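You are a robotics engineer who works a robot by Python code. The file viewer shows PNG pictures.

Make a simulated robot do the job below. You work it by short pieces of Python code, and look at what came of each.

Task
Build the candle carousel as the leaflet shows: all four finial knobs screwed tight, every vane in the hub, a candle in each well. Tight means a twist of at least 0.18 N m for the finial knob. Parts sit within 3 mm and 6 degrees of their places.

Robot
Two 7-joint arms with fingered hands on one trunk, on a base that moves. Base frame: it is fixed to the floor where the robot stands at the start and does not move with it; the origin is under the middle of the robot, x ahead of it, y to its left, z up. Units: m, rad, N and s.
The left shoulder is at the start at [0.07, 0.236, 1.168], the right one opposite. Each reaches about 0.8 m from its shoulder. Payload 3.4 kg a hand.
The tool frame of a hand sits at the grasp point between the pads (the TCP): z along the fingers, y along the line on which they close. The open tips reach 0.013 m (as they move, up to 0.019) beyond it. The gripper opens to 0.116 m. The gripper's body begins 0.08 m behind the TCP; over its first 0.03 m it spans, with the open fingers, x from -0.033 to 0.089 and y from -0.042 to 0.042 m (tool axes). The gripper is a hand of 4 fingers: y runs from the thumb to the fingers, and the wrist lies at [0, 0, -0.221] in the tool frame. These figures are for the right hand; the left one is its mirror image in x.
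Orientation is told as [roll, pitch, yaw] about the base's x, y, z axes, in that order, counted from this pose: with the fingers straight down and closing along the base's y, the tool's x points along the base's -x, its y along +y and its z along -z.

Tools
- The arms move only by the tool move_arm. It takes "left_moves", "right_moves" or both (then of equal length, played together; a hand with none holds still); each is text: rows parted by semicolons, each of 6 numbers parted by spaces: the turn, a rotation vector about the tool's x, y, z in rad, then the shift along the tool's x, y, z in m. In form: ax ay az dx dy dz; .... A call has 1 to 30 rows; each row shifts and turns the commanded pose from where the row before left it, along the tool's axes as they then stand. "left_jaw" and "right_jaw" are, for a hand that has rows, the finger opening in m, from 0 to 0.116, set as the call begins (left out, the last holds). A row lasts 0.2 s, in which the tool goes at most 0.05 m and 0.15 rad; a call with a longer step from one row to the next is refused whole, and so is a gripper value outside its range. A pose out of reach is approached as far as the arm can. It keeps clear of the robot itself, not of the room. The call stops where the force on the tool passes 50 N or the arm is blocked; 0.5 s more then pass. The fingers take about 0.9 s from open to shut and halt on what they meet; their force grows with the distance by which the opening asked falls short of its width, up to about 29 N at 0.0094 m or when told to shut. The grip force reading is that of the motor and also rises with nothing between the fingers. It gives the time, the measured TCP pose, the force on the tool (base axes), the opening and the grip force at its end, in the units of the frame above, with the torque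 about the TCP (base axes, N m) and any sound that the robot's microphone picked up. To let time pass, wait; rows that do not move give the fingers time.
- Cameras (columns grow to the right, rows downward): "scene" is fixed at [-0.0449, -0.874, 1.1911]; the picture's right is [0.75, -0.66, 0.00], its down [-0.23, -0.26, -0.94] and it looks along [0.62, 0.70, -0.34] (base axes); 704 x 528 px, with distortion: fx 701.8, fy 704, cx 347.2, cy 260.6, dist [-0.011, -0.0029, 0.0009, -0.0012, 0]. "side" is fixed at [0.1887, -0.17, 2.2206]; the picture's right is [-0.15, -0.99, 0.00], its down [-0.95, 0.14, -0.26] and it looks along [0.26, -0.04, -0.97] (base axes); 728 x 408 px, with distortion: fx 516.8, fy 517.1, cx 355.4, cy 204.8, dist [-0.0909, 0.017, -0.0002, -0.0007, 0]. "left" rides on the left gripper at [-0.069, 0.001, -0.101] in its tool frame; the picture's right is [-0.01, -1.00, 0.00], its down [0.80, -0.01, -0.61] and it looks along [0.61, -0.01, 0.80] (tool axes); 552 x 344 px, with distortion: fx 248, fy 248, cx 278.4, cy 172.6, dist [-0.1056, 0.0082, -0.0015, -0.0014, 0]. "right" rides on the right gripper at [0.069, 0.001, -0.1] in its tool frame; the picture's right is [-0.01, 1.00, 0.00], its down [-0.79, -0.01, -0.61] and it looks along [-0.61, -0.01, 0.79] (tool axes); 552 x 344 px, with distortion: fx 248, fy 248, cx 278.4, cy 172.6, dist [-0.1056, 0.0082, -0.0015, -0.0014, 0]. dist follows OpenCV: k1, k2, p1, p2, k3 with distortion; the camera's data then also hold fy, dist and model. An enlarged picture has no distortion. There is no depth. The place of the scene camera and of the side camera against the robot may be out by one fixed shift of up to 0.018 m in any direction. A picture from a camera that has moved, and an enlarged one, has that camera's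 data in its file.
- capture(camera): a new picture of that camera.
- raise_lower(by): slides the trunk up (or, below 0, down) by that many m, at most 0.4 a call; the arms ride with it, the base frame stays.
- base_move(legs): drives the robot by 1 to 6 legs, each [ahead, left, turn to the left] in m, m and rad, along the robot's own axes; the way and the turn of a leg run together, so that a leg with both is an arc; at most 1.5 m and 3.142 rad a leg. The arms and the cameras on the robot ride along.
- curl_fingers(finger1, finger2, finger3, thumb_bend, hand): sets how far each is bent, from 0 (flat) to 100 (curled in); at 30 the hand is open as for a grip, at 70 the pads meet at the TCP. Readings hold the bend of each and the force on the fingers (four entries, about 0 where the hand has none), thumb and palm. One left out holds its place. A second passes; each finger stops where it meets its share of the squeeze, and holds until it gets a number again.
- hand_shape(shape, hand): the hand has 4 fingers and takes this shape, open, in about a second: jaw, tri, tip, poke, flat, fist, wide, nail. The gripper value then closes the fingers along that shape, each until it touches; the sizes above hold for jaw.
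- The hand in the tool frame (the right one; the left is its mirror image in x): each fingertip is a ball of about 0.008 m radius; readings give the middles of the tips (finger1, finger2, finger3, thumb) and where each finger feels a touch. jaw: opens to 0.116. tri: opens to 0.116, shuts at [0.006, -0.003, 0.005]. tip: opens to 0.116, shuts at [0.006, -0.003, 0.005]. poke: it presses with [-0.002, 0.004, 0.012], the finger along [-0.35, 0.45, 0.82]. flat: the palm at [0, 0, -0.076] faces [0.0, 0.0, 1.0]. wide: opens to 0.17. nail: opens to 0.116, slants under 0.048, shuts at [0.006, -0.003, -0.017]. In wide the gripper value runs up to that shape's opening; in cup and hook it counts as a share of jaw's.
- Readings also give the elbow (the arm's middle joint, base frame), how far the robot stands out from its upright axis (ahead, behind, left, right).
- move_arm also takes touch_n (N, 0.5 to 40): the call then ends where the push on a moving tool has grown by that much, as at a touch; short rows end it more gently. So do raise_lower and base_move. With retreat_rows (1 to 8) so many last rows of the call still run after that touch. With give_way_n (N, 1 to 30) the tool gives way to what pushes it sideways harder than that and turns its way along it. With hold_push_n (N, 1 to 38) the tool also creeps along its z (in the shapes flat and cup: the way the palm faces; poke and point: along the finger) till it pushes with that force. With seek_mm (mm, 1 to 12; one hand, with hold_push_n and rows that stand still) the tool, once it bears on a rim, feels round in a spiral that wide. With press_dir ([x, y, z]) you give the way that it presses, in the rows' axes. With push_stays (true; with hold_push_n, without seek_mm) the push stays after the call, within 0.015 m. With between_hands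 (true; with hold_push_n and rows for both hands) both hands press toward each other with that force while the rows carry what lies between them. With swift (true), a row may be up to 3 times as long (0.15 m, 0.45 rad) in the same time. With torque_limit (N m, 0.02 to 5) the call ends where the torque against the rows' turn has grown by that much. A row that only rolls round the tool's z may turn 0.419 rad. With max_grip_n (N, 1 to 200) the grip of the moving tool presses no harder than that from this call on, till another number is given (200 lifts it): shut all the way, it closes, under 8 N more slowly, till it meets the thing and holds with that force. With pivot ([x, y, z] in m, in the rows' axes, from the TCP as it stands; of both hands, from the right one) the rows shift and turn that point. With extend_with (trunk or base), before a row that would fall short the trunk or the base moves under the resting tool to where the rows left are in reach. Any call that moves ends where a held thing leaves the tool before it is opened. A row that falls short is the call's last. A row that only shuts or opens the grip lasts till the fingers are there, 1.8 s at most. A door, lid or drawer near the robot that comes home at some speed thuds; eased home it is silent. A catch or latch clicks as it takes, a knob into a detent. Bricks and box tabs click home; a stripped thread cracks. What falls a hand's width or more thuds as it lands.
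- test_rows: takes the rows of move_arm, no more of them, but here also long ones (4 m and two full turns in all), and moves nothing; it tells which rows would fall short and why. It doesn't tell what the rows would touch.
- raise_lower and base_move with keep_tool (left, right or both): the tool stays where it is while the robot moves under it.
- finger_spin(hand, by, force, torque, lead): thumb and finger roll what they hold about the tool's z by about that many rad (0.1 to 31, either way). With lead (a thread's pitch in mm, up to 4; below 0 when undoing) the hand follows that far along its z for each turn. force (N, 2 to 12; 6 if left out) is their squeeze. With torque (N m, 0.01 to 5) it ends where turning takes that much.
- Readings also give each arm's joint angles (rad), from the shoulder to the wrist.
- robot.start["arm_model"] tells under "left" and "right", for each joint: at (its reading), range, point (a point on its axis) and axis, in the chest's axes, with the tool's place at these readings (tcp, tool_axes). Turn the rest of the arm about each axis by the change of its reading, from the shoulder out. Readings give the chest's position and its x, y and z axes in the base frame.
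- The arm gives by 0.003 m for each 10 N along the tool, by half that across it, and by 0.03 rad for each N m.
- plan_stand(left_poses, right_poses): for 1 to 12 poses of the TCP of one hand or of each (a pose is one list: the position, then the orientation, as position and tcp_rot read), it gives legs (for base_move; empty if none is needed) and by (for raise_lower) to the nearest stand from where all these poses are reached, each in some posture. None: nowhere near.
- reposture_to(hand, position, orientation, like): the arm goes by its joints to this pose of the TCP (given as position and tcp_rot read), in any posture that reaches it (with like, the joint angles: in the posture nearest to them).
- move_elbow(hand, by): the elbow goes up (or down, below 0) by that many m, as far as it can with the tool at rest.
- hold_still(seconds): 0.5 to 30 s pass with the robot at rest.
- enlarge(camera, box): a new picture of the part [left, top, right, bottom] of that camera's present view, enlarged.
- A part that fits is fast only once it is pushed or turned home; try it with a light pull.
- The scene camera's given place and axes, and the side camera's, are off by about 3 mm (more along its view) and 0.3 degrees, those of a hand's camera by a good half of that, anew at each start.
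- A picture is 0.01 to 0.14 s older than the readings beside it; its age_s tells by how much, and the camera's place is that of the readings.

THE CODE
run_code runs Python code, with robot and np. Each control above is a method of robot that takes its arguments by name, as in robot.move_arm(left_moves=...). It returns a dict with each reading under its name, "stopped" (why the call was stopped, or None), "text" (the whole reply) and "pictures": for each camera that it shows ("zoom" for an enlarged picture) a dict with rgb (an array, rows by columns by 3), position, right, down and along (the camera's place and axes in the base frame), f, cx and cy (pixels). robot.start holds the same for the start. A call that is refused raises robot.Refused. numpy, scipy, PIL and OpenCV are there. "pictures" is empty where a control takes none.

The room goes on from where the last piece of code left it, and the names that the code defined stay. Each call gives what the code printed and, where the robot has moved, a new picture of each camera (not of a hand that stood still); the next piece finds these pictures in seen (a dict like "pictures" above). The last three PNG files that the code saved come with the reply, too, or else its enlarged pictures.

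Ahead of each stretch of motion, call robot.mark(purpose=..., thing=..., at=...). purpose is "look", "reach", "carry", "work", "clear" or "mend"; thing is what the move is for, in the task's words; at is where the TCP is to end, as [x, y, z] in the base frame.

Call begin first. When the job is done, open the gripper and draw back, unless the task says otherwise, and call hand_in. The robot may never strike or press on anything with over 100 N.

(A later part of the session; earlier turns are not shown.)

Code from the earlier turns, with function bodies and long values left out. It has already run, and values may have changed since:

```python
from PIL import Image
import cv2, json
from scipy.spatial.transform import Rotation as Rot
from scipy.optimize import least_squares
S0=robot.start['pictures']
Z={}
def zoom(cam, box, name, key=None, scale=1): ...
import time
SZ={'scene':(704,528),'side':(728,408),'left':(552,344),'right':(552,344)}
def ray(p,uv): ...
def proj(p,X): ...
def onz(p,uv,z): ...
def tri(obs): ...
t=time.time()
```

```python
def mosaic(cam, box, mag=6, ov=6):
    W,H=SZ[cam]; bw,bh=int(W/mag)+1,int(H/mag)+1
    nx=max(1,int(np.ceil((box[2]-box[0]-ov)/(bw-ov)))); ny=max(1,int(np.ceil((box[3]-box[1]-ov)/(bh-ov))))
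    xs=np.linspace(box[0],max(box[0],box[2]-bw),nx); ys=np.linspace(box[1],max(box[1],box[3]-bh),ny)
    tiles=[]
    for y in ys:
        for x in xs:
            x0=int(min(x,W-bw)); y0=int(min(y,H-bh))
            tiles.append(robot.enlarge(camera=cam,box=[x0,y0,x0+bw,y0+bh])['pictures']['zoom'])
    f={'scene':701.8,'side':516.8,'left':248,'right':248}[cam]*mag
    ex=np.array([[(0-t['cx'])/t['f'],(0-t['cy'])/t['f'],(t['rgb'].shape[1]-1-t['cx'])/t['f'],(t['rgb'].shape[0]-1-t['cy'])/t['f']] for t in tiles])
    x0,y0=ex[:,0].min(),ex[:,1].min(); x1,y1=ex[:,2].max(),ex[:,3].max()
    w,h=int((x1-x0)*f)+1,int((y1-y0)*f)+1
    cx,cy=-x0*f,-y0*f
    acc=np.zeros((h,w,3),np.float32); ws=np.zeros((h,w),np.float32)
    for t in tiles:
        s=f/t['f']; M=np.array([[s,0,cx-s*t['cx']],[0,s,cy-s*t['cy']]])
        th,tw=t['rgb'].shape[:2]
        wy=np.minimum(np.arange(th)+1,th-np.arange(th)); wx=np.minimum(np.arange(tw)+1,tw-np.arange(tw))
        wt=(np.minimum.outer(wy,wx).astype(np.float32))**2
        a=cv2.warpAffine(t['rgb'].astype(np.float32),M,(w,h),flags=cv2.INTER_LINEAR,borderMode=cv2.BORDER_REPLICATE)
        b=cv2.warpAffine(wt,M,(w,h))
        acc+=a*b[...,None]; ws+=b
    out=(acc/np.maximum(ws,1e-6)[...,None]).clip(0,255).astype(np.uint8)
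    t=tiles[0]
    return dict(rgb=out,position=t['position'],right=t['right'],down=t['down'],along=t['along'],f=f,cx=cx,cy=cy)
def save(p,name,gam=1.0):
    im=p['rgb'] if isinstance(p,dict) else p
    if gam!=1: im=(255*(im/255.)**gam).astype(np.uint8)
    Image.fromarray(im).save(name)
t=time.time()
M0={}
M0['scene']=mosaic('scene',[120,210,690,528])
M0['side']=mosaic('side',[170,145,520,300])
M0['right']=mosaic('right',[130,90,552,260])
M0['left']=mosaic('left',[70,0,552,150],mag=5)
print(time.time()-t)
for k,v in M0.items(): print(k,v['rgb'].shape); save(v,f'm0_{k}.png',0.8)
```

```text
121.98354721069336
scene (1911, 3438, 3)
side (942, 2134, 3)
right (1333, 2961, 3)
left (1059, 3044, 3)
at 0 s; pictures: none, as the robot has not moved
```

View /workdir/runs/start0/m0_scene.png

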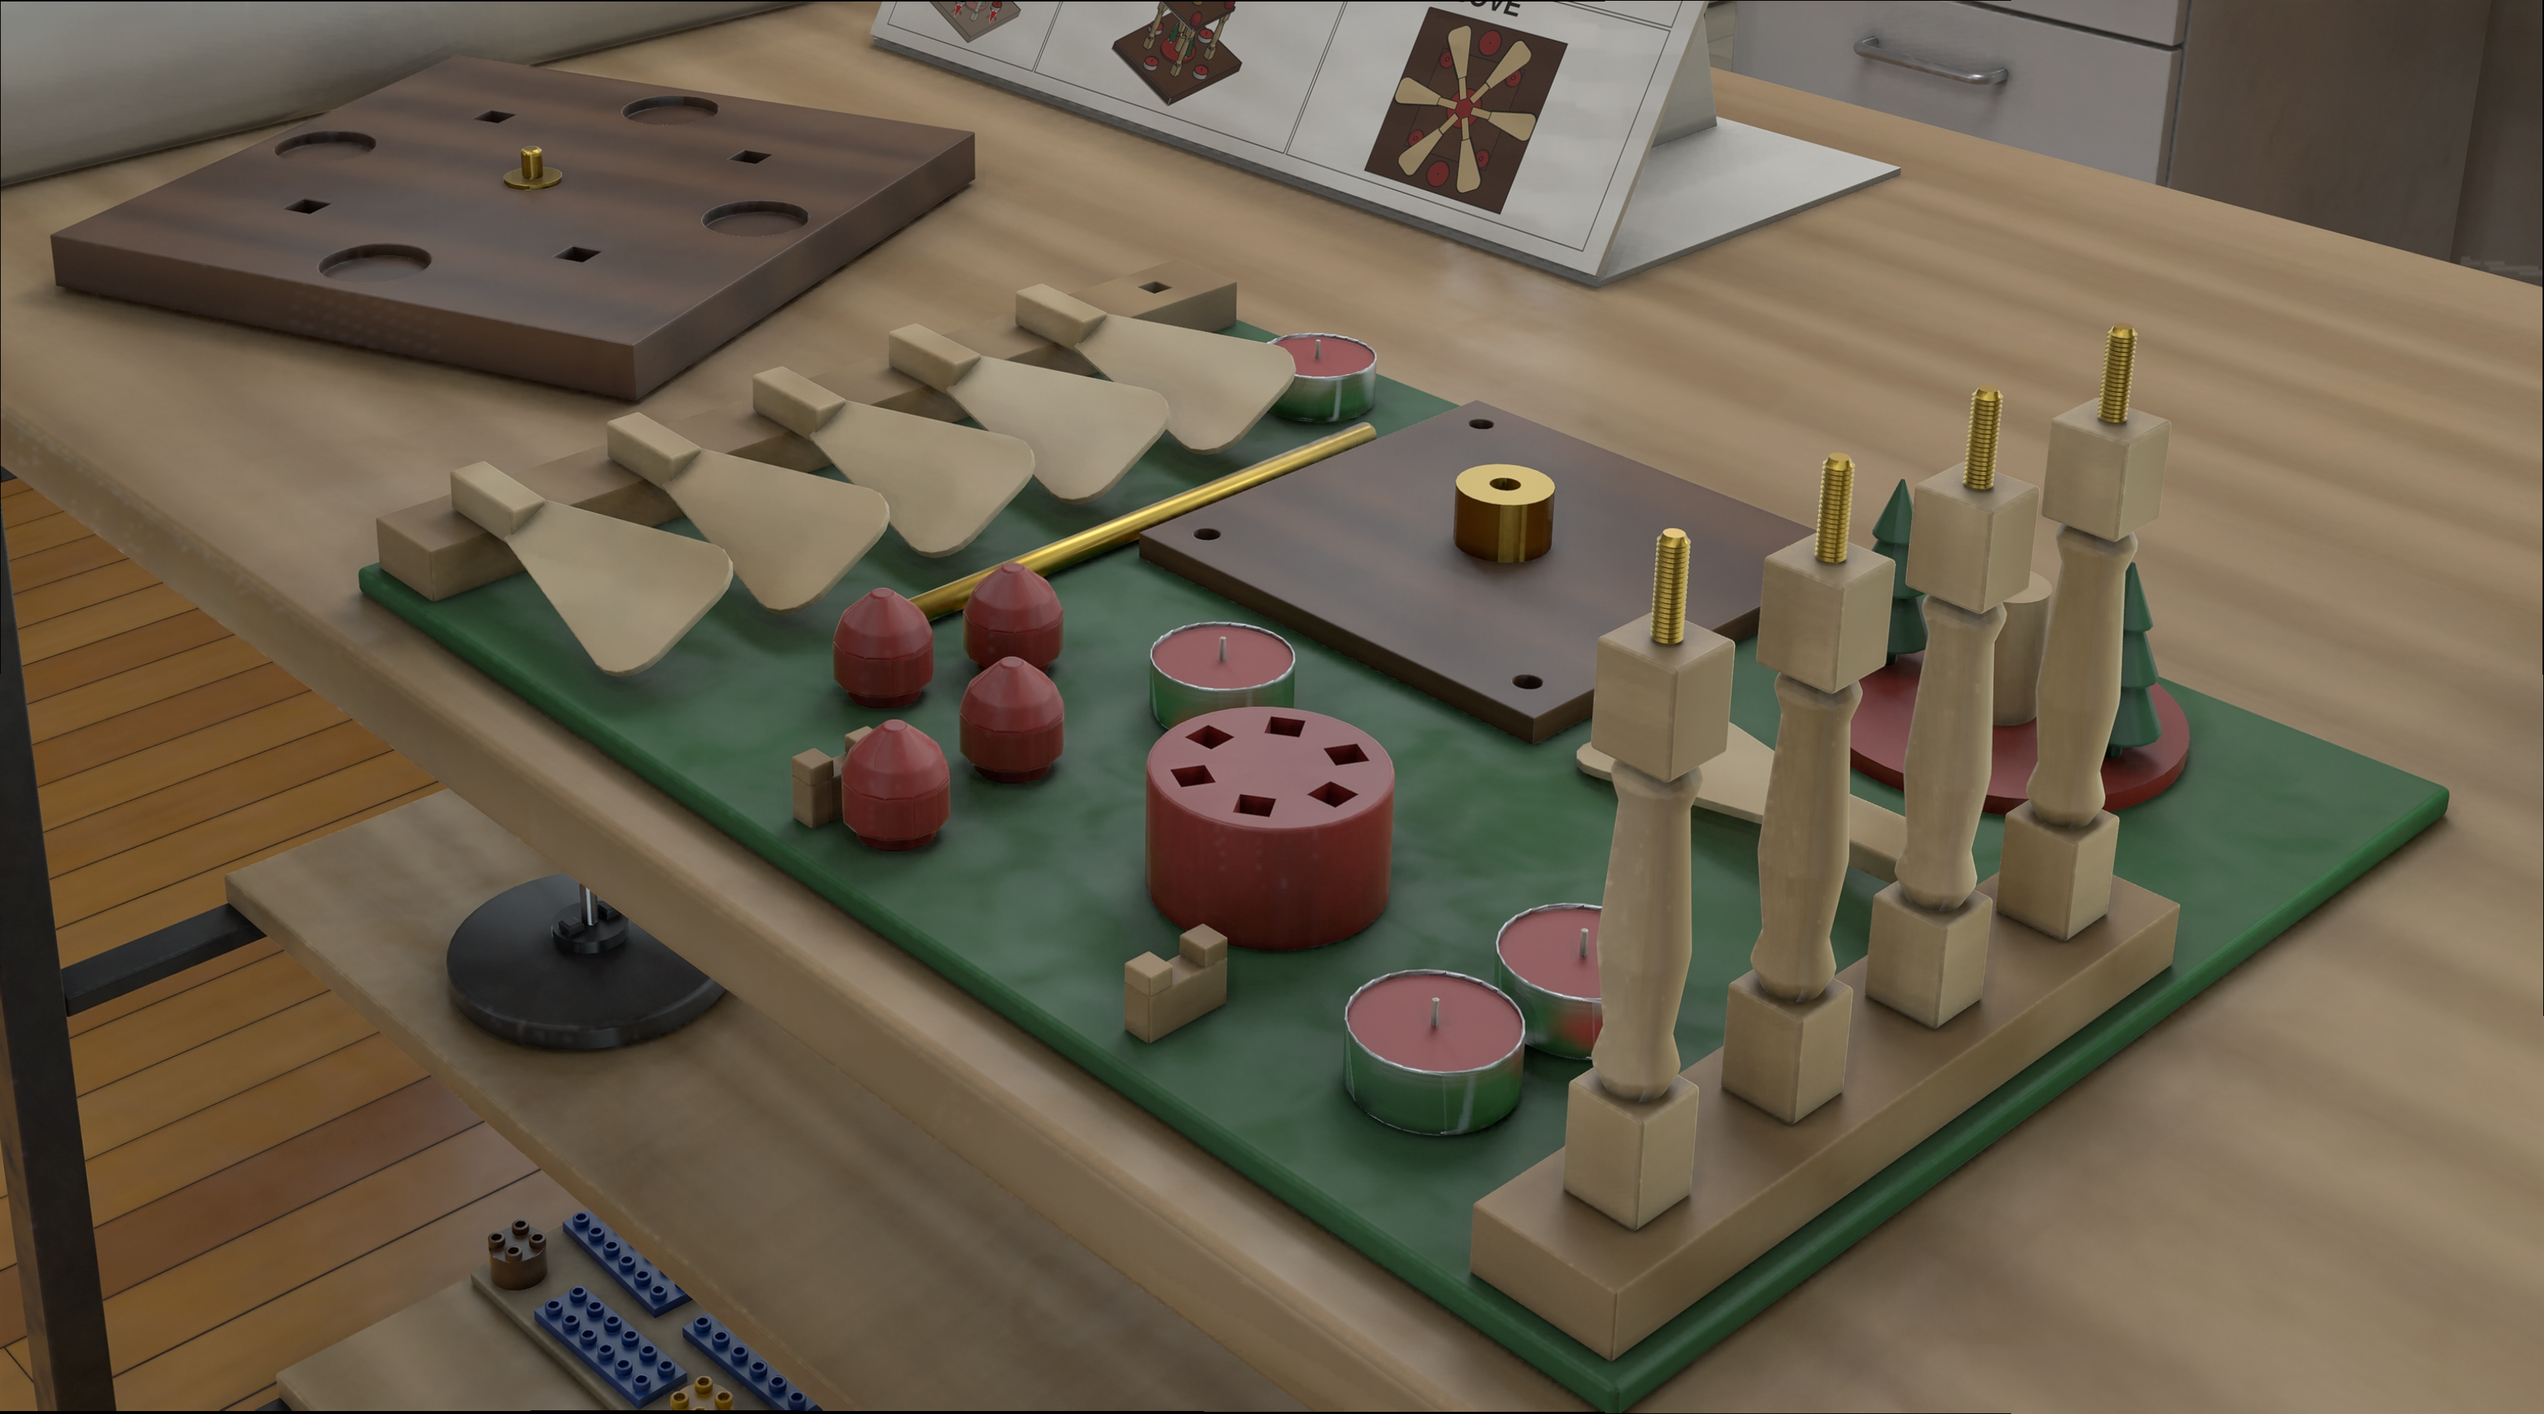

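View /workdir/runs/start0/m0_side.png

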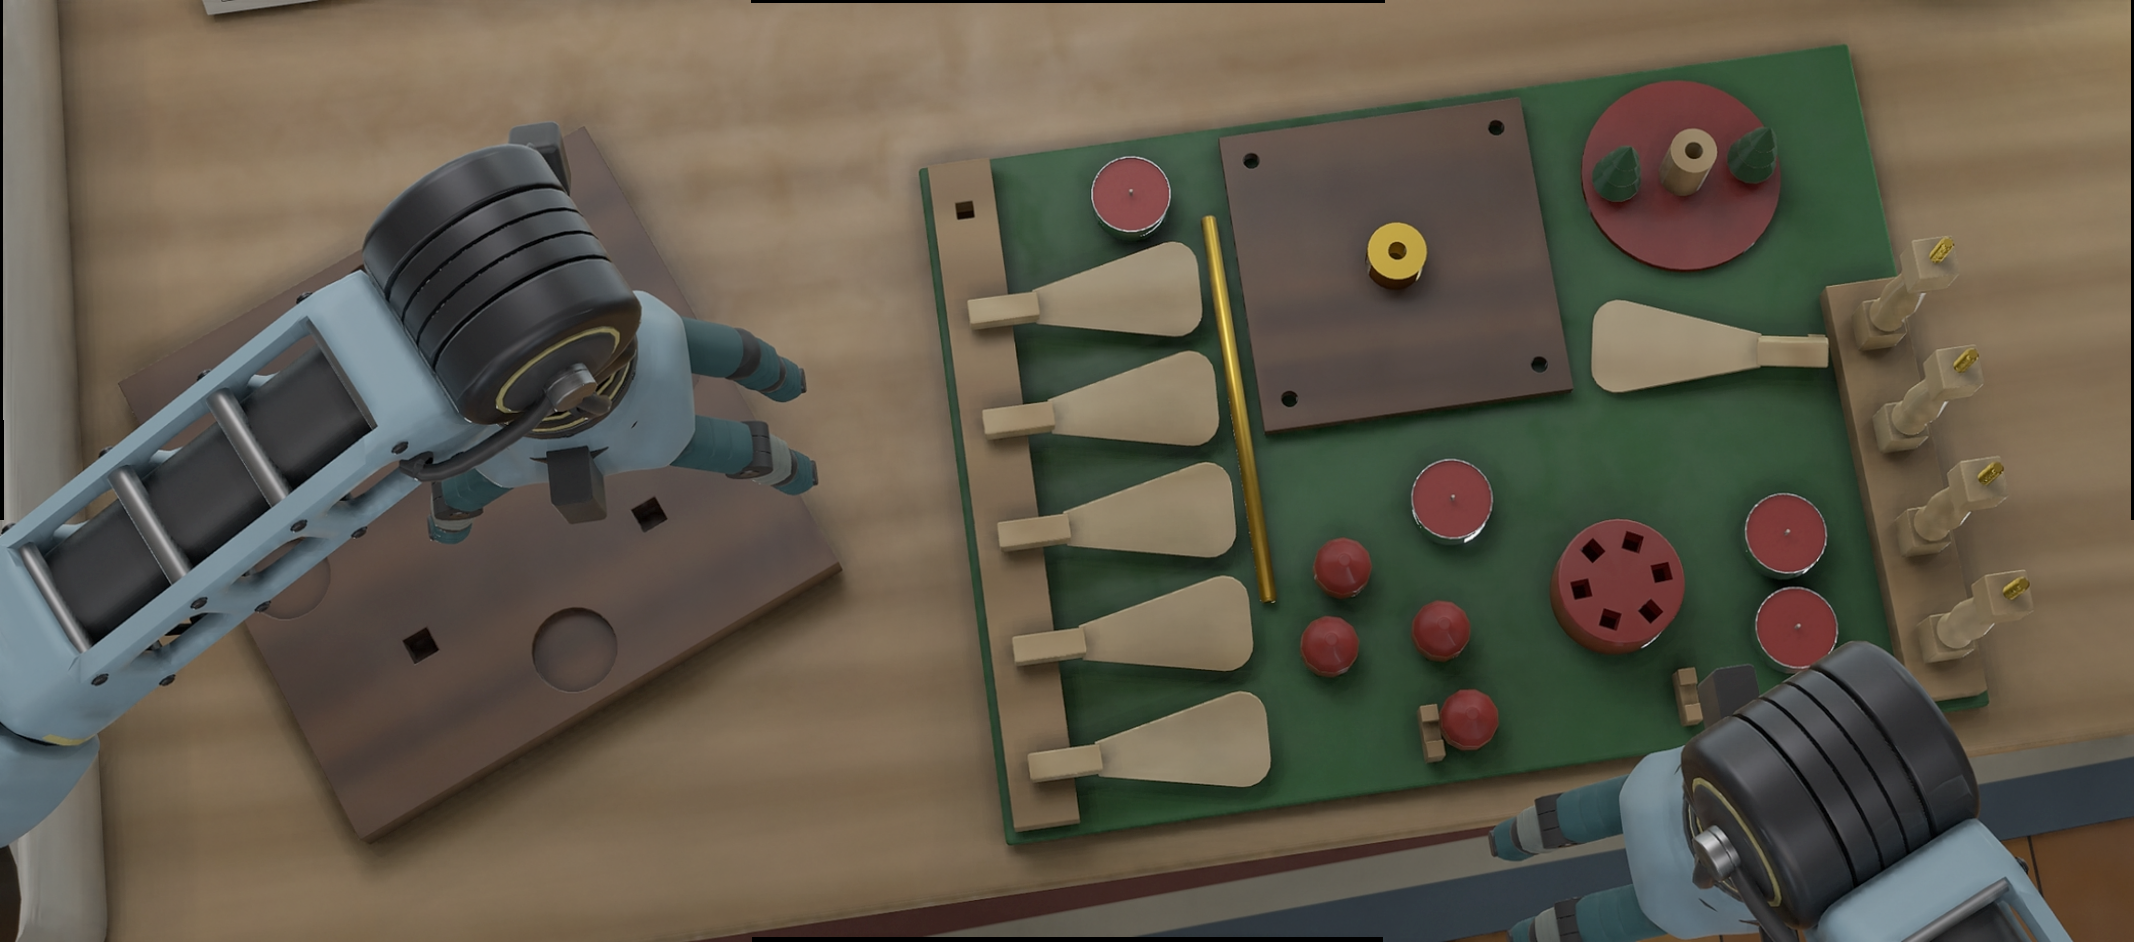

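View /workdir/runs/start0/m0_right.png

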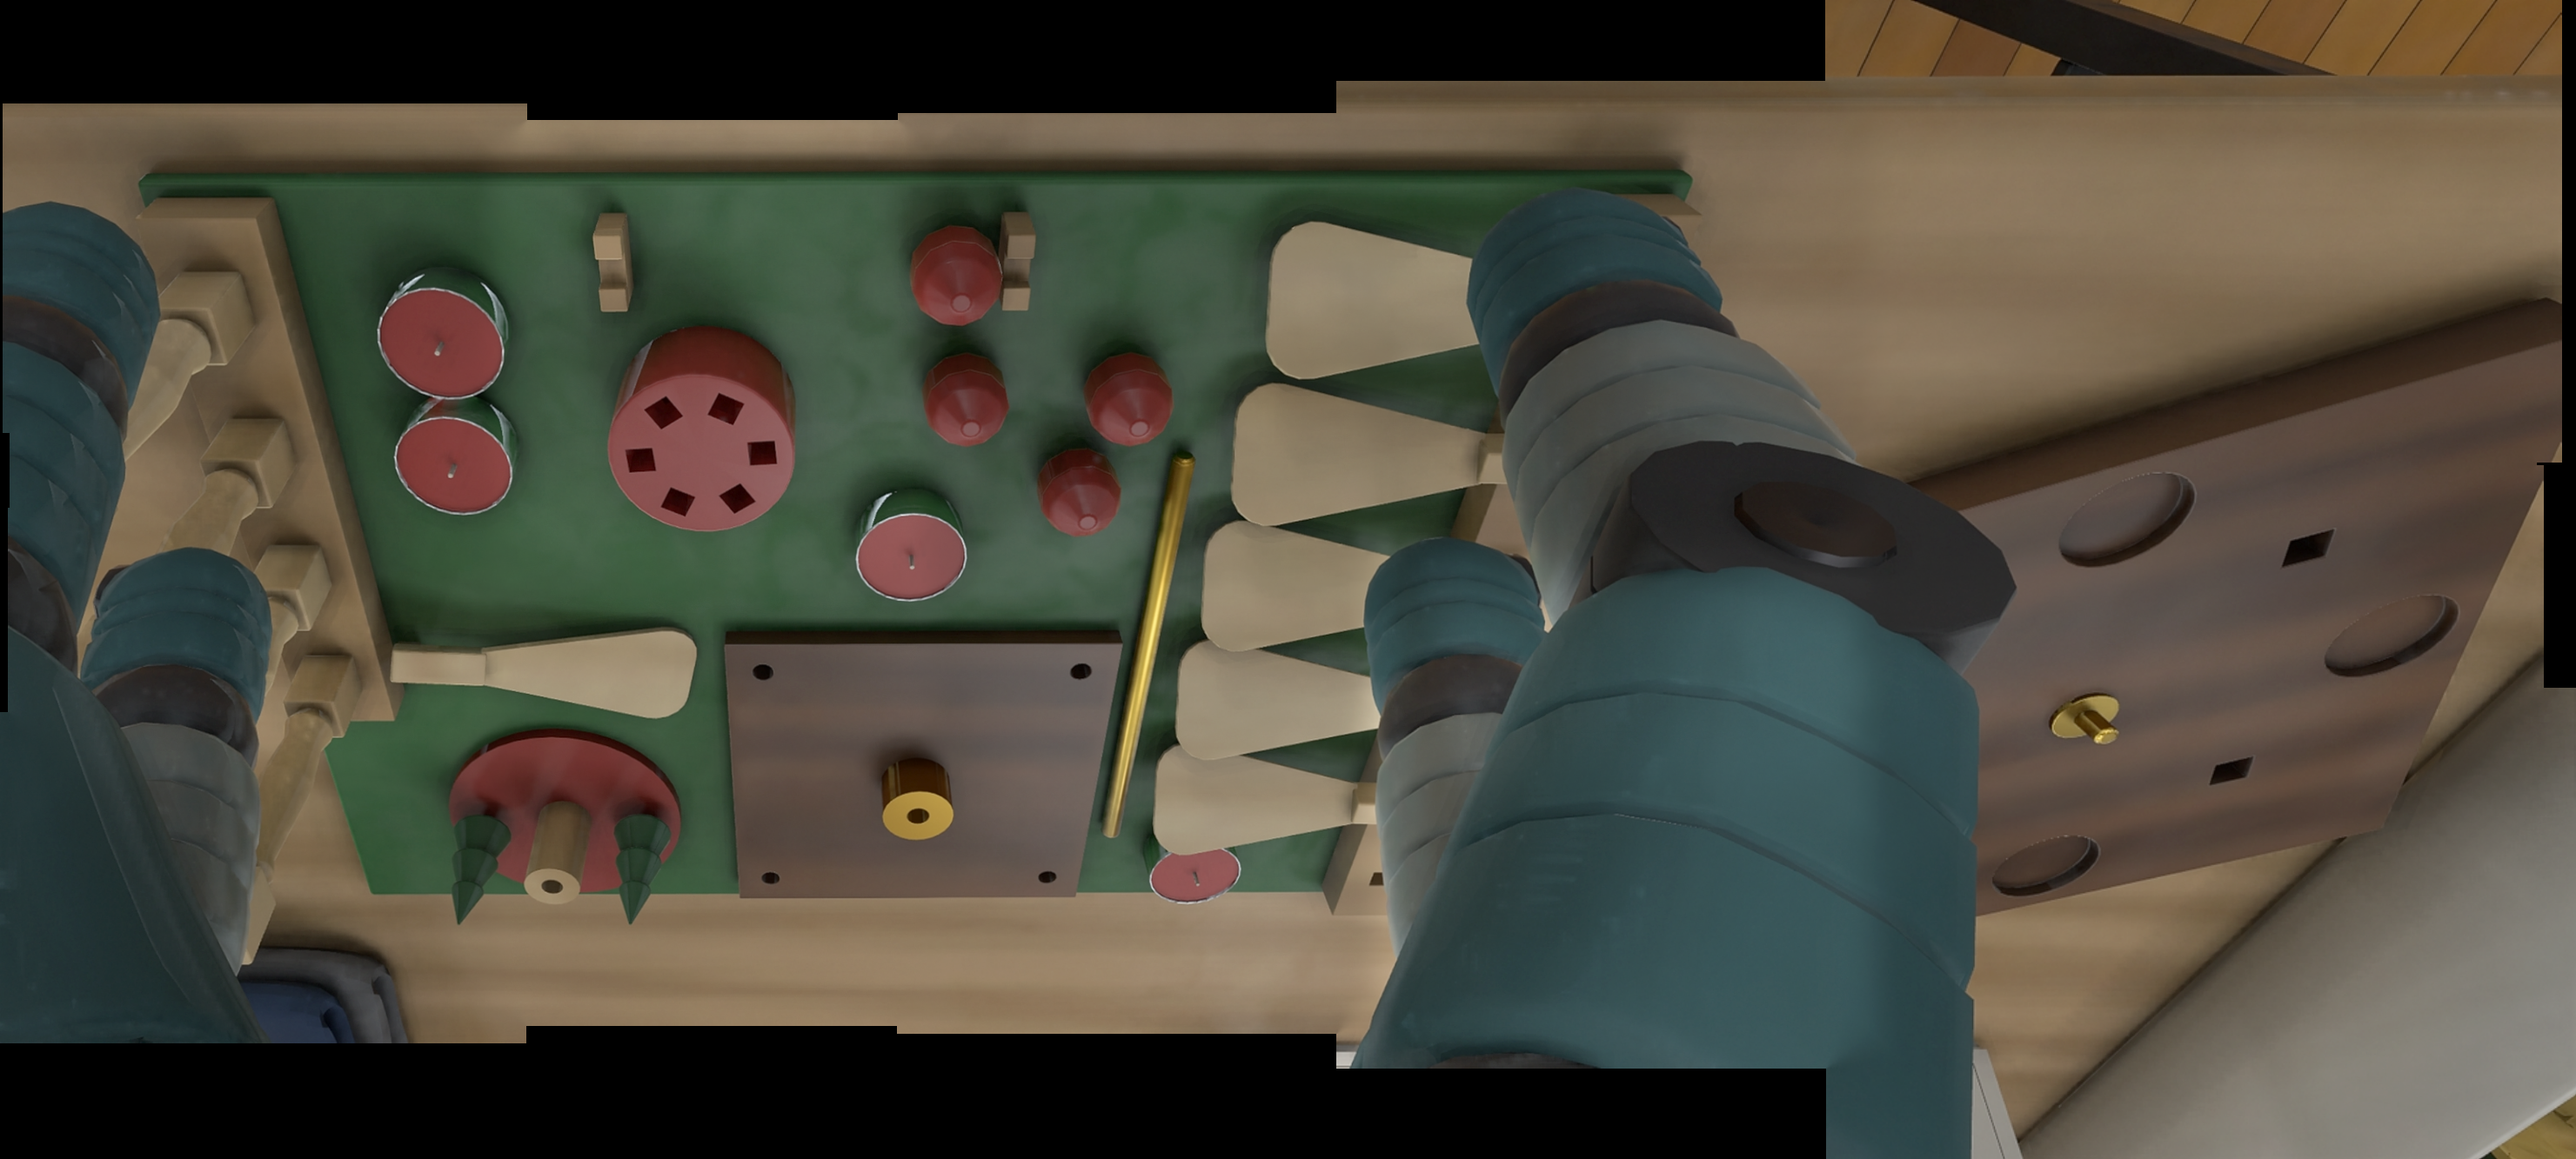

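View /workdir/runs/start0/m0_left.png

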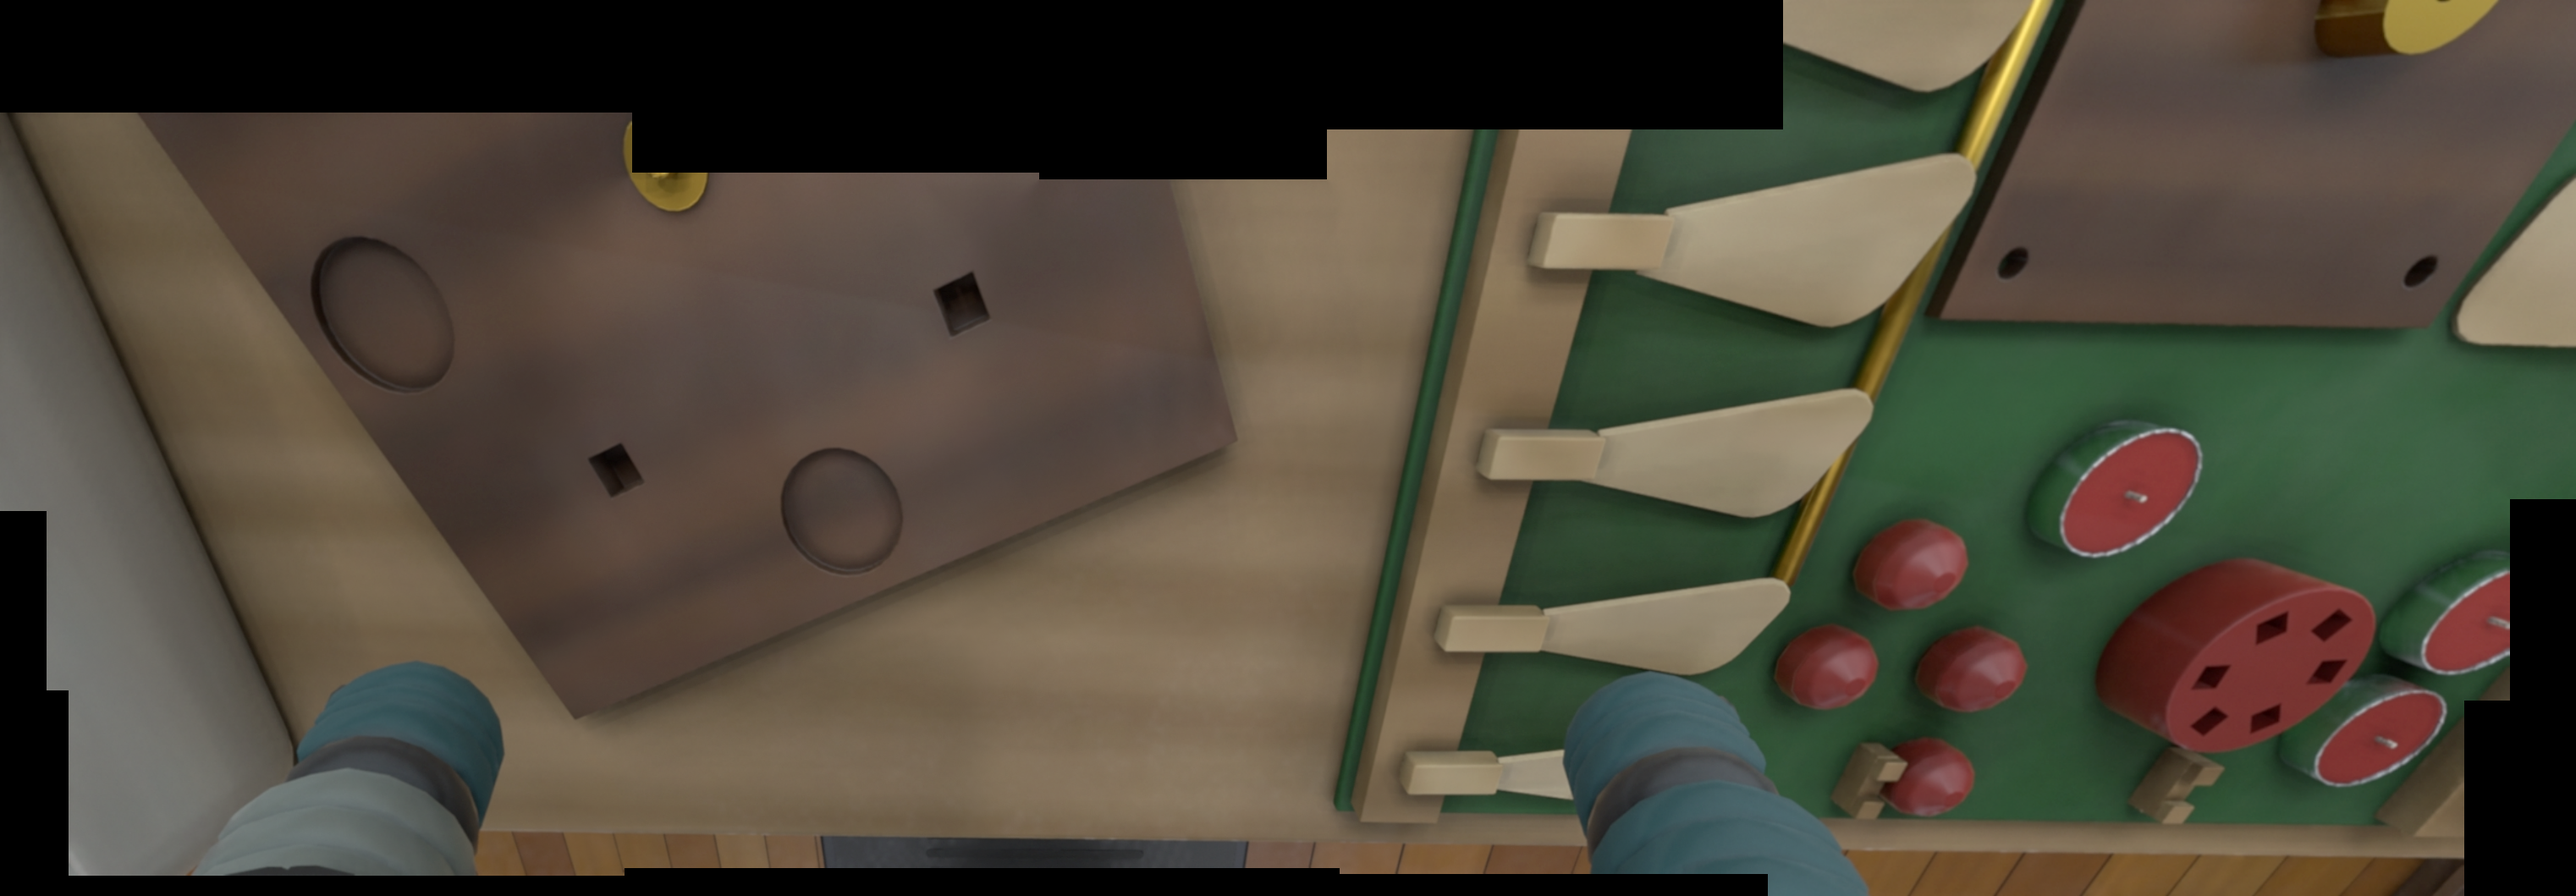

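```python
def blob(p,uv,r=30,dark=True):
    im=p['rgb'].astype(float); u,v=int(round(uv[0])),int(round(uv[1]))
    x0,y0=max(0,u-r),max(0,v-r)
    w=im[y0:v+r+1,x0:u+r+1].sum(2)
    w=cv2.GaussianBlur(w,(0,0),0.8)
    border=np.median(np.r_[w[0],w[-1],w[:,0],w[:,-1]])
    c=np.percentile(w[v-y0-4:v-y0+5,u-x0-4:u-x0+5],75)
    th=(border+c)/2+0.1*(border-c)
    m=(w<th).astype(np.uint8)
    n,l=cv2.connectedComponents(m)
    k=np.bincount(l[v-y0-3:v-y0+4,u-x0-3:u-x0+4].ravel(),minlength=n); k[0]=0; k=k.argmax()
    ys,xs=np.nonzero(l==k)
    hull=cv2.convexHull(np.stack([xs,ys],1).astype(np.int32)); mm=cv2.moments(hull)
    return np.array([mm['m10']/mm['m00']+x0,mm['m01']/mm['m00']+y0])
SC={'scene':3438/2576,'side':1,'right':2961/2576,'left':3044/2576}
H={'dA':dict(scene=(1222,541),side=(1289,399),right=(1081,672),left=(2013,263)),
'dB':dict(scene=(1547,691),side=(1539,364),right=(763,673),left=(2420,271)),
'dC':dict(scene=(1499,429),side=(1251,160),right=(1047,877)),
'dD':dict(side=(1496,127),right=(770,878)),
'bush':dict(scene=(1524,490),side=(1397,250),right=(918,816)),
'bA':dict(scene=(311,208),side=(420,645),right=(2307,548),left=(615,470)),
'bB':dict(scene=(585,258),side=(649,513),left=(962,303)),
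'bC':dict(scene=(501,118),right=(2231,771)),
'rk':dict(scene=(1169,291),side=(964,210)),
'tt':dict(side=(1693,150),right=(552,887))}
for i,(a,b,c,d) in enumerate(zip([(1632,541),(1592,550),(1581,589),(1610,619),(1650,611),(1662,572)],[(678,502),(737,499),(762,453),(725,409),(663,412),(641,460)],[(1365,764),(1301,735),(1224,746),(1207,786),(1269,816),(1349,804)],[(2331,625),(2272,628),(2210,677),(2209,721),(2265,718),(2327,672)])):
    H[f'h{i}']=dict(side=a,right=b,scene=c,left=d)
OBS={}
for n,o in H.items():
    OBS[n]={}
    for c,uv in o.items():
        g=(np.array(uv)+.5)*SC[c]-.5; b=blob(M0[c],g,r={'scene':40,'side':20,'right':34,'left':42}[c])
        if np.linalg.norm(b-g)>2.5: print('diff',n,c,b-g); b=g
        OBS[n][c]=b
C={'c1':dict(scene=(52,239),side=(366,838),left=(575,718)),'c2':dict(scene=(642,349),side=(840,566),left=(1237,440)),'c3':dict(scene=(986,134),side=(584,127)),'c4':dict(scene=(462,57),side=(119,383),right=(2384,830))}
for i,(a,b) in enumerate(zip([(1694,540),(1862,463),(2012,397),(2149,334)],[(2023,582),(1998,466),(1973,353),(1948,243)])): C[f'p{i}']=dict(scene=a,side=b)
for n,o in C.items(): OBS[n]={c:(np.array(uv)+.5)*SC[c]-.5 for c,uv in o.items()}
def adj(p,x):
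    q=dict(p); R=Rot.from_rotvec(x[3:6]).as_matrix()
    q['position']=p['position']+x[:3]
    for k in('right','down','along'): q[k]=R@p[k]
    return q
def ortho(p):
    q=dict(p); A=np.stack([p['right'],p['down'],p['along']],1); U,_,V=np.linalg.svd(A); A=U@V
    q['right'],q['down'],q['along']=A.T; return q
for k in M0: M0[k]=ortho(M0[k])
names=list(OBS); cams=['scene','side','right','left']
X0=np.array([tri([(M0[c],uv) for c,uv in OBS[n].items()])[0] for n in names])
def res(x):
    sh=x[:3]; cx=x[3:27].reshape(4,6); X=x[27:].reshape(-1,3); r=[sh/0.01]
    cs={}
    for i,c in enumerate(cams):
        y=cx[i].copy()
        r.append(y[:3]/(0.003 if i<2 else 0.0015)); r.append(y[3:]/np.radians(0.3 if i<2 else 0.17))
        if i<2: y[:3]+=sh
        cs[c]=adj(M0[c],y)
    for n,P in zip(names,X):
        for c,uv in OBS[n].items(): r.append((proj(cs[c],P)[0]-uv)/(0.7 if n in H else 1.5))
    return np.concatenate(r)
s=least_squares(res,np.r_[np.zeros(27),X0.ravel()],x_scale=0.001)
print(s.cost,s.x[:3]); print(s.x[3:27].reshape(4,6))
PT=dict(zip(names,s.x[27:].reshape(-1,3)))
CX={c:s.x[3+6*i:9+6*i]+(np.r_[s.x[:3],0,0,0] if i<2 else 0) for i,c in enumerate(cams)}
A0={c:adj(M0[c],CX[c]) for c in cams}
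for n in names: print(n,PT[n],{c:np.round(proj(A0[c],PT[n])[0]-uv,1).tolist() for c,uv in OBS[n].items()})
```

```text
diff h0 scene [-2.9061 -0.3966]
21.277446229699187 [ 0.0054  0.0107 -0.0029]
[[ 0.0016 -0.0003 -0.0016  0.006   0.0013  0.0001]
 [-0.0011  0.0012  0.0014  0.0021 -0.0009  0.0003]
 [ 0.0004  0.0002 -0.0001  0.0006  0.0011 -0.0023]
 [-0.0006 -0.0004  0.0002 -0.0034  0.0006  0.0008]]
dA [ 0.5464 -0.2833  0.7956] {'scene': [-0.0, 0.0], 'side': [-0.0, 0.1], 'right': [-0.2, 0.2], 'left': [-0.1, 0.0]}
dB [ 0.5456 -0.4036  0.7955] {'scene': [-0.0, 0.1], 'side': [0.1, 0.3], 'right': [0.0, 0.3], 'left': [-0.0, -0.0]}
dC [ 0.6665 -0.2842  0.7958] {'scene': [0.0, 0.1], 'side': [0.1, 0.1], 'right': [0.1, 0.1]}
dD [ 0.6659 -0.4043  0.7958] {'side': [0.1, -0.0], 'right': [0.1, -0.0]}
bush [ 0.606  -0.3438  0.8138] {'scene': [-0.1, -0.1], 'side': [-0.2, -0.2], 'right': [-0.3, -0.3]}
bA [0.4877 0.1331 0.8016] {'scene': [-0.0, 0.3], 'side': [0.5, 0.3], 'right': [0.2, 0.3], 'left': [-0.1, -0.2]}
bB [0.5336 0.0219 0.8018] {'scene': [0.1, -0.1], 'side': [0.6, 0.5], 'left': [-0.3, -0.1]}
bC [0.5979 0.1775 0.8024] {'scene': [-0.0, 0.0], 'right': [-0.0, 0.0]}
rk [ 0.6595 -0.1437  0.8038] {'scene': [-0.0, 0.0], 'side': [0.0, -0.0]}
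tt [ 0.6298 -0.4893  0.8284] {'side': [0.4, -0.0], 'right': [0.3, -0.0]}
h0 [ 0.4502 -0.4268  0.8194] {'side': [0.4, -0.5], 'right': [-0.3, -0.1], 'scene': [-1.2, 0.3], 'left': [0.7, -0.8]}
h1 [ 0.4489 -0.4076  0.8196] {'side': [-0.1, -0.2], 'right': [0.0, -0.2], 'scene': [0.1, -0.1], 'left': [-0.0, 0.1]}
h2 [ 0.4319 -0.3991  0.8196] {'side': [-0.1, -0.2], 'right': [-0.1, 0.1], 'scene': [0.3, -0.1], 'left': [-0.4, 0.4]}
h3 [ 0.416  -0.4095  0.8195] {'side': [0.0, 0.2], 'right': [0.1, -0.1], 'scene': [0.2, -0.1], 'left': [-0.1, 0.1]}
h4 [ 0.4171 -0.4285  0.8195] {'side': [-0.2, 0.0], 'right': [0.1, 0.0], 'scene': [0.1, 0.0], 'left': [0.0, 0.2]}
h5 [ 0.4341 -0.437   0.8195] {'side': [0.0, -0.2], 'right': [0.0, -0.0], 'scene': [0.3, -0.1], 'left': [-0.3, 0.3]}
c1 [0.4029 0.1673 0.8013] {'scene': [1.2, 0.0], 'side': [-3.7, 0.6], 'left': [1.9, 0.7]}
c2 [ 0.4981 -0.063   0.8017] {'scene': [-1.7, 0.9], 'side': [-0.9, -4.0], 'left': [1.0, 0.6]}
c3 [0.729  0.0327 0.8019] {'scene': [-0.2, 0.0], 'side': [0.1, -0.3]}
c4 [0.6335 0.2637 0.8021] {'scene': [0.1, -1.6], 'side': [-0.7, 0.5], 'right': [-0.9, -1.2]}
p0 [ 0.3859 -0.5604  0.9447] {'scene': [0.2, -0.1], 'side': [-0.5, 0.7]}
p1 [ 0.436  -0.5609  0.9448] {'scene': [0.3, -0.1], 'side': [-0.5, 0.7]}
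p2 [ 0.486  -0.5612  0.9442] {'scene': [0.4, -0.1], 'side': [-0.7, 0.9]}
p3 [ 0.536  -0.5617  0.9443] {'scene': [-0.1, 0.0], 'side': [0.2, -0.2]}
at 0 s; pictures: none, as the robot has not moved
```

```python
def U(c,uv): return (np.array(uv,float)+.5)*SC[c]-.5
def T(**k):
    X,r=tri([(A0[c],U(c,uv)) for c,uv in k.items()]); return np.r_[X,r.max()]
def OZ(c,uv,z): return onz(A0[c],U(c,uv),z)
def zat(p,uv,xy):
    d=ray(p,uv)[0]; t=((np.array(xy[:2])-p['position'][:2])@d[:2])/(d[:2]@d[:2]); return p['position']+t*d
def ZA(c,uv,xy): return zat(A0[c],U(c,uv),xy)
dc=T(scene=(1553,727),side=(1572,388),right=(725,646)); print('deck corner',dc,ZA('scene',(1553,753),dc))
print('base bottom',ZA('scene',(644,405),PT['c2']),ZA('scene',(986,183),PT['c3']))
pin=T(scene=(538,151),right=(2107,737)); print('pin top',pin,'washer',T(scene=(539,180),right=(2085,718)))
print('bD',OZ('scene',(759,159),0.8021))
for n,uv in dict(w1=(380,264),w2=(765,220),w3=(678,110),w4=(330,147)).items(): print(n,OZ('scene',uv,0.8019))
print('well dia',np.linalg.norm(OZ('side',(532,650),.8017)-OZ('side',(617,650),.8017)))
print('base hole',[OZ('left',uv,.8018) for uv in[(934,290),(972,271),(990,318),(951,337)]])
print('pillar top block',[T(scene=a,side=b) for a,b in [((1757,650),(2027,571)),((1697,675),(1980,578))]])
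P=PT['p0']; 
for n,uv in dict(studbase=(1689,647)).items(): print(n,ZA('scene',uv,P))
c=OZ('scene',(1697,675),ZA('scene',(1689,647),P)[2]); print(c)
for uv in [(1697,675),(1690,793),(1662,1132),(1657,1245)]: print(uv,ZA('scene',uv,c))
print('corners',[OZ('scene',uv,c[2]) for uv in [(1617,645),(1697,675),(1757,650)]])
print('rack',T(scene=(1636,1305),side=(1984,690)),T(scene=(2207,916),side=(1908,275)),T(scene=(1491,1221),right=(258,217)))
for n,k in dict(k0=dict(scene=(905,732),right=(961,303)),k1=dict(scene=(1025,669),right=(971,429)),k2=dict(scene=(894,599),right=(1139,428)),k3=dict(scene=(1026,573),right=(1087,522))).items():
    X=T(**k); PT[n]=X[:3]; print(n,X)
k=PT['k1']
for uv in [(973,735),(1078,735),(976,708),(1076,708),(974,755),(1077,755),(986,777),(1064,777)]: print(uv,ZA('scene',uv,k),np.linalg.norm((ZA('scene',uv,k)-k)[:2]))
for n,k in dict(cA=dict(scene=(1238,647),side=(1453,497),right=(912,567)),cB=dict(scene=(1453,1013),side=(1798,626),right=(437,353)),cC=dict(scene=(1604,942),side=(1788,532),right=(451,476)),cD=dict(scene=(1334,346),side=(1131,191),right=(1198,885))).items():
    X=T(**k); PT[n]=X[:3]; print(n,X)
print('candle',ZA('scene',(1363,1033),PT['cB']),ZA('scene',(1544,1033),PT['cB']),ZA('scene',(1453,1040),PT['cB']))
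hc=np.mean([PT[f'h{i}'] for i in range(6)],0); print('hub',hc,ZA('scene',(1162,777),hc),ZA('scene',(1412,777),hc),ZA('scene',(1161,893),hc))
print('hub hole',[OZ('right',uv,hc[2]) for uv in[(626,450),(653,449),(656,471),(629,472)]])
print('shaft',T(side=(1209,217),right=(1111,837),scene=(1389,436)),T(side=(1269,601),right=(1184,456)))
print('bush',ZA('scene',(1474,490),PT['bush']),ZA('scene',(1574,490),PT['bush']),ZA('scene',(1508,490),PT['bush']),ZA('scene',(1540,490),PT['bush']))
print('deck hole',OZ('scene',(1532,691),.7955),OZ('scene',(1562,691),.7955))
print('stud',ZA('scene',(1675,600),P),ZA('scene',(1709,600),P))
print('tree',T(side=(1634,146),right=(630,925),scene=(1927,485)),T(side=(1771,127),right=(459,925),scene=(2160,570)))
print('post',OZ('right',(524,887),.8284),OZ('right',(580,887),.8284),OZ('right',(541,887),.8284),OZ('right',(563,887),.8284))
print('disc',OZ('side',(1583,172),.7935),OZ('side',(1781,176),.7935))
```

```text
deck corner [ 0.5319 -0.4171  0.7954  0.0003] [ 0.5322 -0.4174  0.7878]
base bottom [ 0.4982 -0.0631  0.7821] [0.7289 0.0328 0.7815]
pin top [0.5657 0.0998 0.8148 0.    ] washer [0.5676 0.1028 0.8023 0.0004]
bD [0.6439 0.0674 0.8021]
w1 [0.4761 0.0642 0.8019]
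w2 [0.6039 0.0103 0.8019]
w3 [0.6575 0.1397 0.8019]
w4 [0.5293 0.1921 0.8019]
well dia 0.03929903588304896
base hole [array([0.5368, 0.0297, 0.8018]), array([0.5415, 0.0185, 0.8018]), array([0.53  , 0.0136, 0.8018]), array([0.5251, 0.0252, 0.8018])]
pillar top block [array([ 0.3937, -0.5699,  0.9239,  0.    ]), array([ 0.3965, -0.5542,  0.9114,  0.0012])]
studbase [ 0.3862 -0.5607  0.9236]
[ 0.3786 -0.5683  0.9236]
(1697, 675) [ 0.3786 -0.5683  0.9236]
(1690, 793) [ 0.3788 -0.5685  0.9   ]
(1662, 1132) [ 0.3785 -0.5682  0.8281]
(1657, 1245) [ 0.3789 -0.5687  0.8029]
corners [array([ 0.3772, -0.5516,  0.9236]), array([ 0.3786, -0.5683,  0.9236]), array([ 0.3943, -0.5696,  0.9236])]
rack [ 0.3613 -0.5769  0.8032  0.0006] [ 0.5592 -0.5818  0.8059  0.0017] [ 0.3612 -0.5427  0.8024  0.0002]
k0 [ 0.3829 -0.3399  0.817   0.    ]
k1 [ 0.426  -0.3343  0.8165  0.0002]
k2 [ 0.4261 -0.2824  0.8166  0.0002]
k3 [ 0.4615 -0.2943  0.8169  0.0002]
(973, 735) [ 0.416  -0.3259  0.7982] 0.012998713067430119
(1078, 735) [ 0.4359 -0.3433  0.7981] 0.013411303692828528
(976, 708) [ 0.4167 -0.3264  0.8059] 0.012167056898983997
(1076, 708) [ 0.4355 -0.343   0.8057] 0.012903908506808915
(974, 755) [ 0.4162 -0.326   0.7926] 0.012806164405369354
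(1077, 755) [ 0.4357 -0.3431  0.7924] 0.013163787296305383
(986, 777) [ 0.4185 -0.3279  0.7862] 0.009838470068350076
(1064, 777) [ 0.4333 -0.3409  0.7861] 0.009882106169586593
cA [ 0.4854 -0.3501  0.8084  0.0003]
cB [ 0.4021 -0.497   0.8082  0.0003]
cC [ 0.4464 -0.5011  0.8085  0.0005]
cD [ 0.6555 -0.2237  0.8088  0.0004]
candle [ 0.3898 -0.4832  0.8018] [ 0.4137 -0.512   0.8055] [ 0.4023 -0.4972  0.8015]
hub [ 0.433  -0.4181  0.8195] [ 0.4124 -0.3981  0.8183] [ 0.452 -0.44   0.821] [ 0.4124 -0.3982  0.7873]
hub hole [array([ 0.4305, -0.4412,  0.8195]), array([ 0.4302, -0.4328,  0.8195]), array([ 0.4383, -0.4325,  0.8195]), array([ 0.4386, -0.441 ,  0.8195])]
shaft [ 0.6425 -0.2596  0.7932  0.001 ] [ 0.4521 -0.2587  0.7922  0.0001]
bush [ 0.5971 -0.3331  0.8129] [ 0.6146 -0.3549  0.8149] [ 0.6032 -0.3404  0.8135] [ 0.6088 -0.3474  0.8142]
deck hole [ 0.5425 -0.4013  0.7955] [ 0.5483 -0.4065  0.7955]
stud [ 0.3844 -0.5583  0.9326] [ 0.3878 -0.5631  0.9333]
tree [ 0.6302 -0.4569  0.8465  0.0009] [ 0.6303 -0.5228  0.8459  0.0003]
post [ 0.6299 -0.5005  0.8284] [ 0.6301 -0.4782  0.8284] [ 0.6299 -0.4937  0.8284] [ 0.63   -0.4849  0.8284]
disc [ 0.6378 -0.4424  0.7935] [ 0.6216 -0.5368  0.7935]
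at 0 s; pictures: none, as the robot has not moved
```

```python
z=zoom('side',[180,260,480,408],'z1.png','tb')
z=zoom('scene',[0,290,330,528],'z2.png','sb')
z=zoom('left',[150,110,410,330],'z3.png','lb')
for k,c in [('tb','side'),('sb','scene'),('lb','left')]: Z[k]=adj(ortho(Z[k]),CX[c])
print('table edge',OZ('left',(500,831),.7818),OZ('left',(2400,856),.7818))
```

```text
table edge [0.3437 0.2211 0.7818] [ 0.3394 -0.5777  0.7818]
at 0 s; pictures: z1.png, z2.png, z3.png
```

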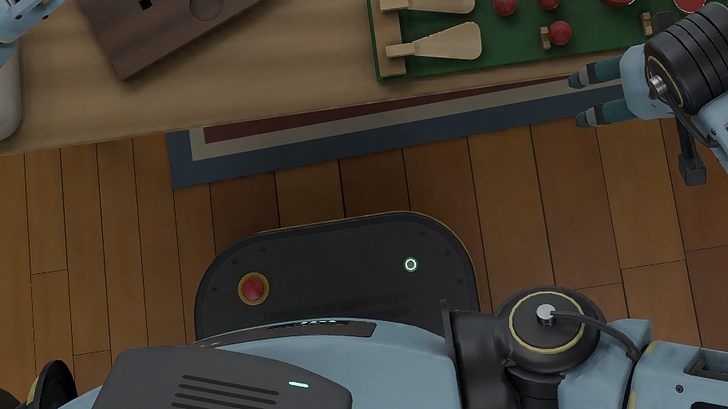

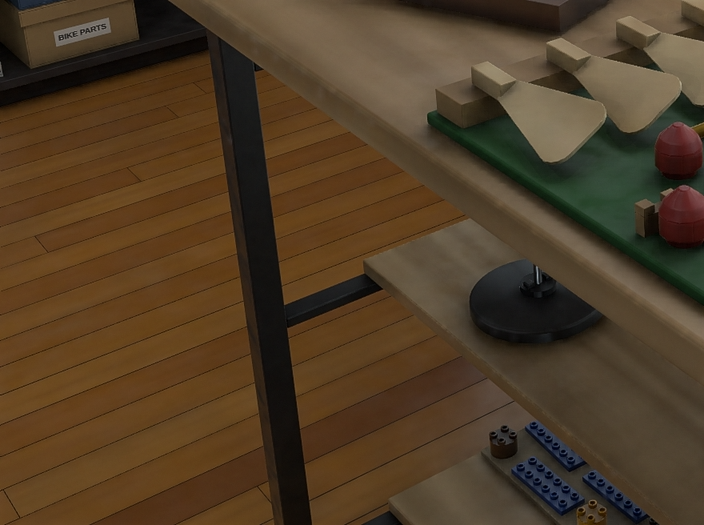

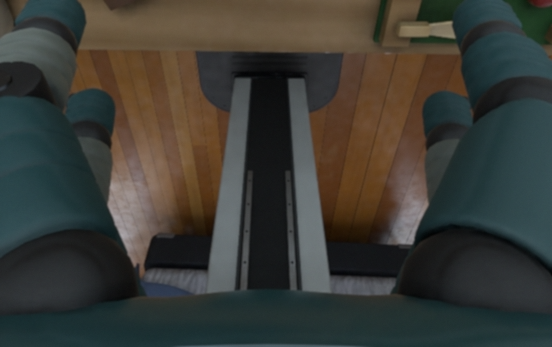

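```python
for z in (0.0,0.2,0.3): print(z,'base front',onz(Z['tb'],(380,212),z),onz(Z['tb'],(196,300),z),onz(Z['tb'],(477,280),z))
print('rug',onz(Z['tb'],(173,189),0),onz(Z['tb'],(560,120),0))
for x in (0.37,0.39): 
    d=ray(Z['sb'],(235,65))[0]; t=(x-Z['sb']['position'][0])/d[0]; L=Z['sb']['position']+t*d; print('leg',L)
    for uv in [(363,262),(388,498)]:
        d=ray(Z['sb'],uv)[0]; t=(L[1]-Z['sb']['position'][1])/d[1]; print('shelf',Z['sb']['position']+t*d)
R0=np.array([[-1,0,0],[0,1,0],[0,0,-1.]])
def rpy2R(r): return Rot.from_euler('xyz',r).as_matrix()@R0
def R2rpy(R): return Rot.from_matrix(R@R0.T).as_euler('xyz')
AM=robot.start['arm_model']
def rv(a,t):
    a=np.asarray(a,float); a=a/np.linalg.norm(a); K=np.array([[0,-a[2],a[1]],[a[2],0,-a[0]],[-a[1],a[0],0]]); return np.eye(3)+np.sin(t)*K+(1-np.cos(t))*K@K
def fk(h,q):
    m=AM[h]; R=np.eye(3); t=np.zeros(3); pts=[]; axs=[]
    for i in range(7):
        p=np.array(m['point'][i]); Ri=rv(m['axis'][i],q[i]-m['at'][i])
        pts.append(R@p+t); axs.append(R@np.array(m['axis'][i]))
        t=t+R@(p-Ri@p); R=R@Ri
    return R@np.array(m['tcp'])+t, R@np.array(m['tool_axes']).T, np.array(pts), np.array(axs)
for h in('left','right'):
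    p,R,pts,_=fk(h,robot.start[h+'_joint angles']); print(p+robot.start['chest position'],R2rpy(R))
    p,R,pts,ax=fk(h,np.zeros(7)); print(p,R,pts,ax,sep='\n')
```

```text
0.0 base front [ 0.2254 -0.0765  0.    ] [0.1268 0.2568 0.    ] [ 0.0883 -0.2266  0.    ]
0.2 base front [ 0.2225 -0.0838  0.2   ] [0.1327 0.2194 0.2   ] [ 0.0978 -0.2204  0.2   ]
0.3 base front [ 0.2211 -0.0875  0.3   ] [0.1357 0.2007 0.3   ] [ 0.1025 -0.2173  0.3   ]
rug [0.3177 0.2786 0.    ] [ 0.3357 -0.416   0.    ]
leg [0.37   0.2005 0.7076]
shelf [0.459  0.2005 0.494 ]
shelf [0.4595 0.2005 0.2431]
leg [0.39   0.2526 0.6842]
shelf [0.4834 0.2526 0.4601]
shelf [0.4839 0.2526 0.1969]
[0.4954 0.0017 1.0635] [-0.0028 -0.0022 -0.0017]
[ 0.0692  0.2366 -0.7985]
[[ 0.0001  1.      0.002 ]
 [ 1.     -0.0001 -0.0013]
 [-0.0013  0.002  -1.    ]]
[[ 0.0676  0.1708  0.    ]
 [ 0.0676  0.2377 -0.0001]
 [ 0.0677  0.2376 -0.0821]
 [ 0.0967  0.2374 -0.2735]
 [ 0.0682  0.2372 -0.3707]
 [ 0.0687  0.2369 -0.5771]
 [ 0.0688  0.2369 -0.6321]]
[[ 0.     -1.      0.0014]
 [ 1.      0.      0.002 ]
 [-0.002   0.0014  1.    ]
 [ 0.0001 -1.      0.0014]
 [-0.0019  0.0014  1.    ]
 [-0.0001 -1.      0.0013]
 [-0.002   0.0013  1.    ]]
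[ 0.2813 -0.3783  1.0626] [-0.0021 -0.0042  0.0023]
[ 0.0693 -0.2355 -0.7977]
[[ 0.      1.      0.0022]
 [ 1.     -0.     -0.0013]
 [-0.0013  0.0022 -1.    ]]
[[ 0.0676 -0.1676  0.0005]
 [ 0.0676 -0.2345  0.0006]
 [ 0.0677 -0.2347 -0.0814]
 [ 0.0968 -0.2349 -0.2728]
 [ 0.0684 -0.235  -0.37  ]
 [ 0.0687 -0.2353 -0.5763]
 [ 0.0689 -0.2353 -0.6313]]
[[ 0.     -1.      0.0014]
 [-1.     -0.     -0.0022]
 [ 0.0022 -0.0014 -1.    ]
 [ 0.0001 -1.      0.0013]
 [ 0.0022 -0.0013 -0.9999]
 [-0.     -1.      0.0013]
 [ 0.0022 -0.0013 -1.    ]]
at 0 s; pictures: none, as the robot has not moved
```

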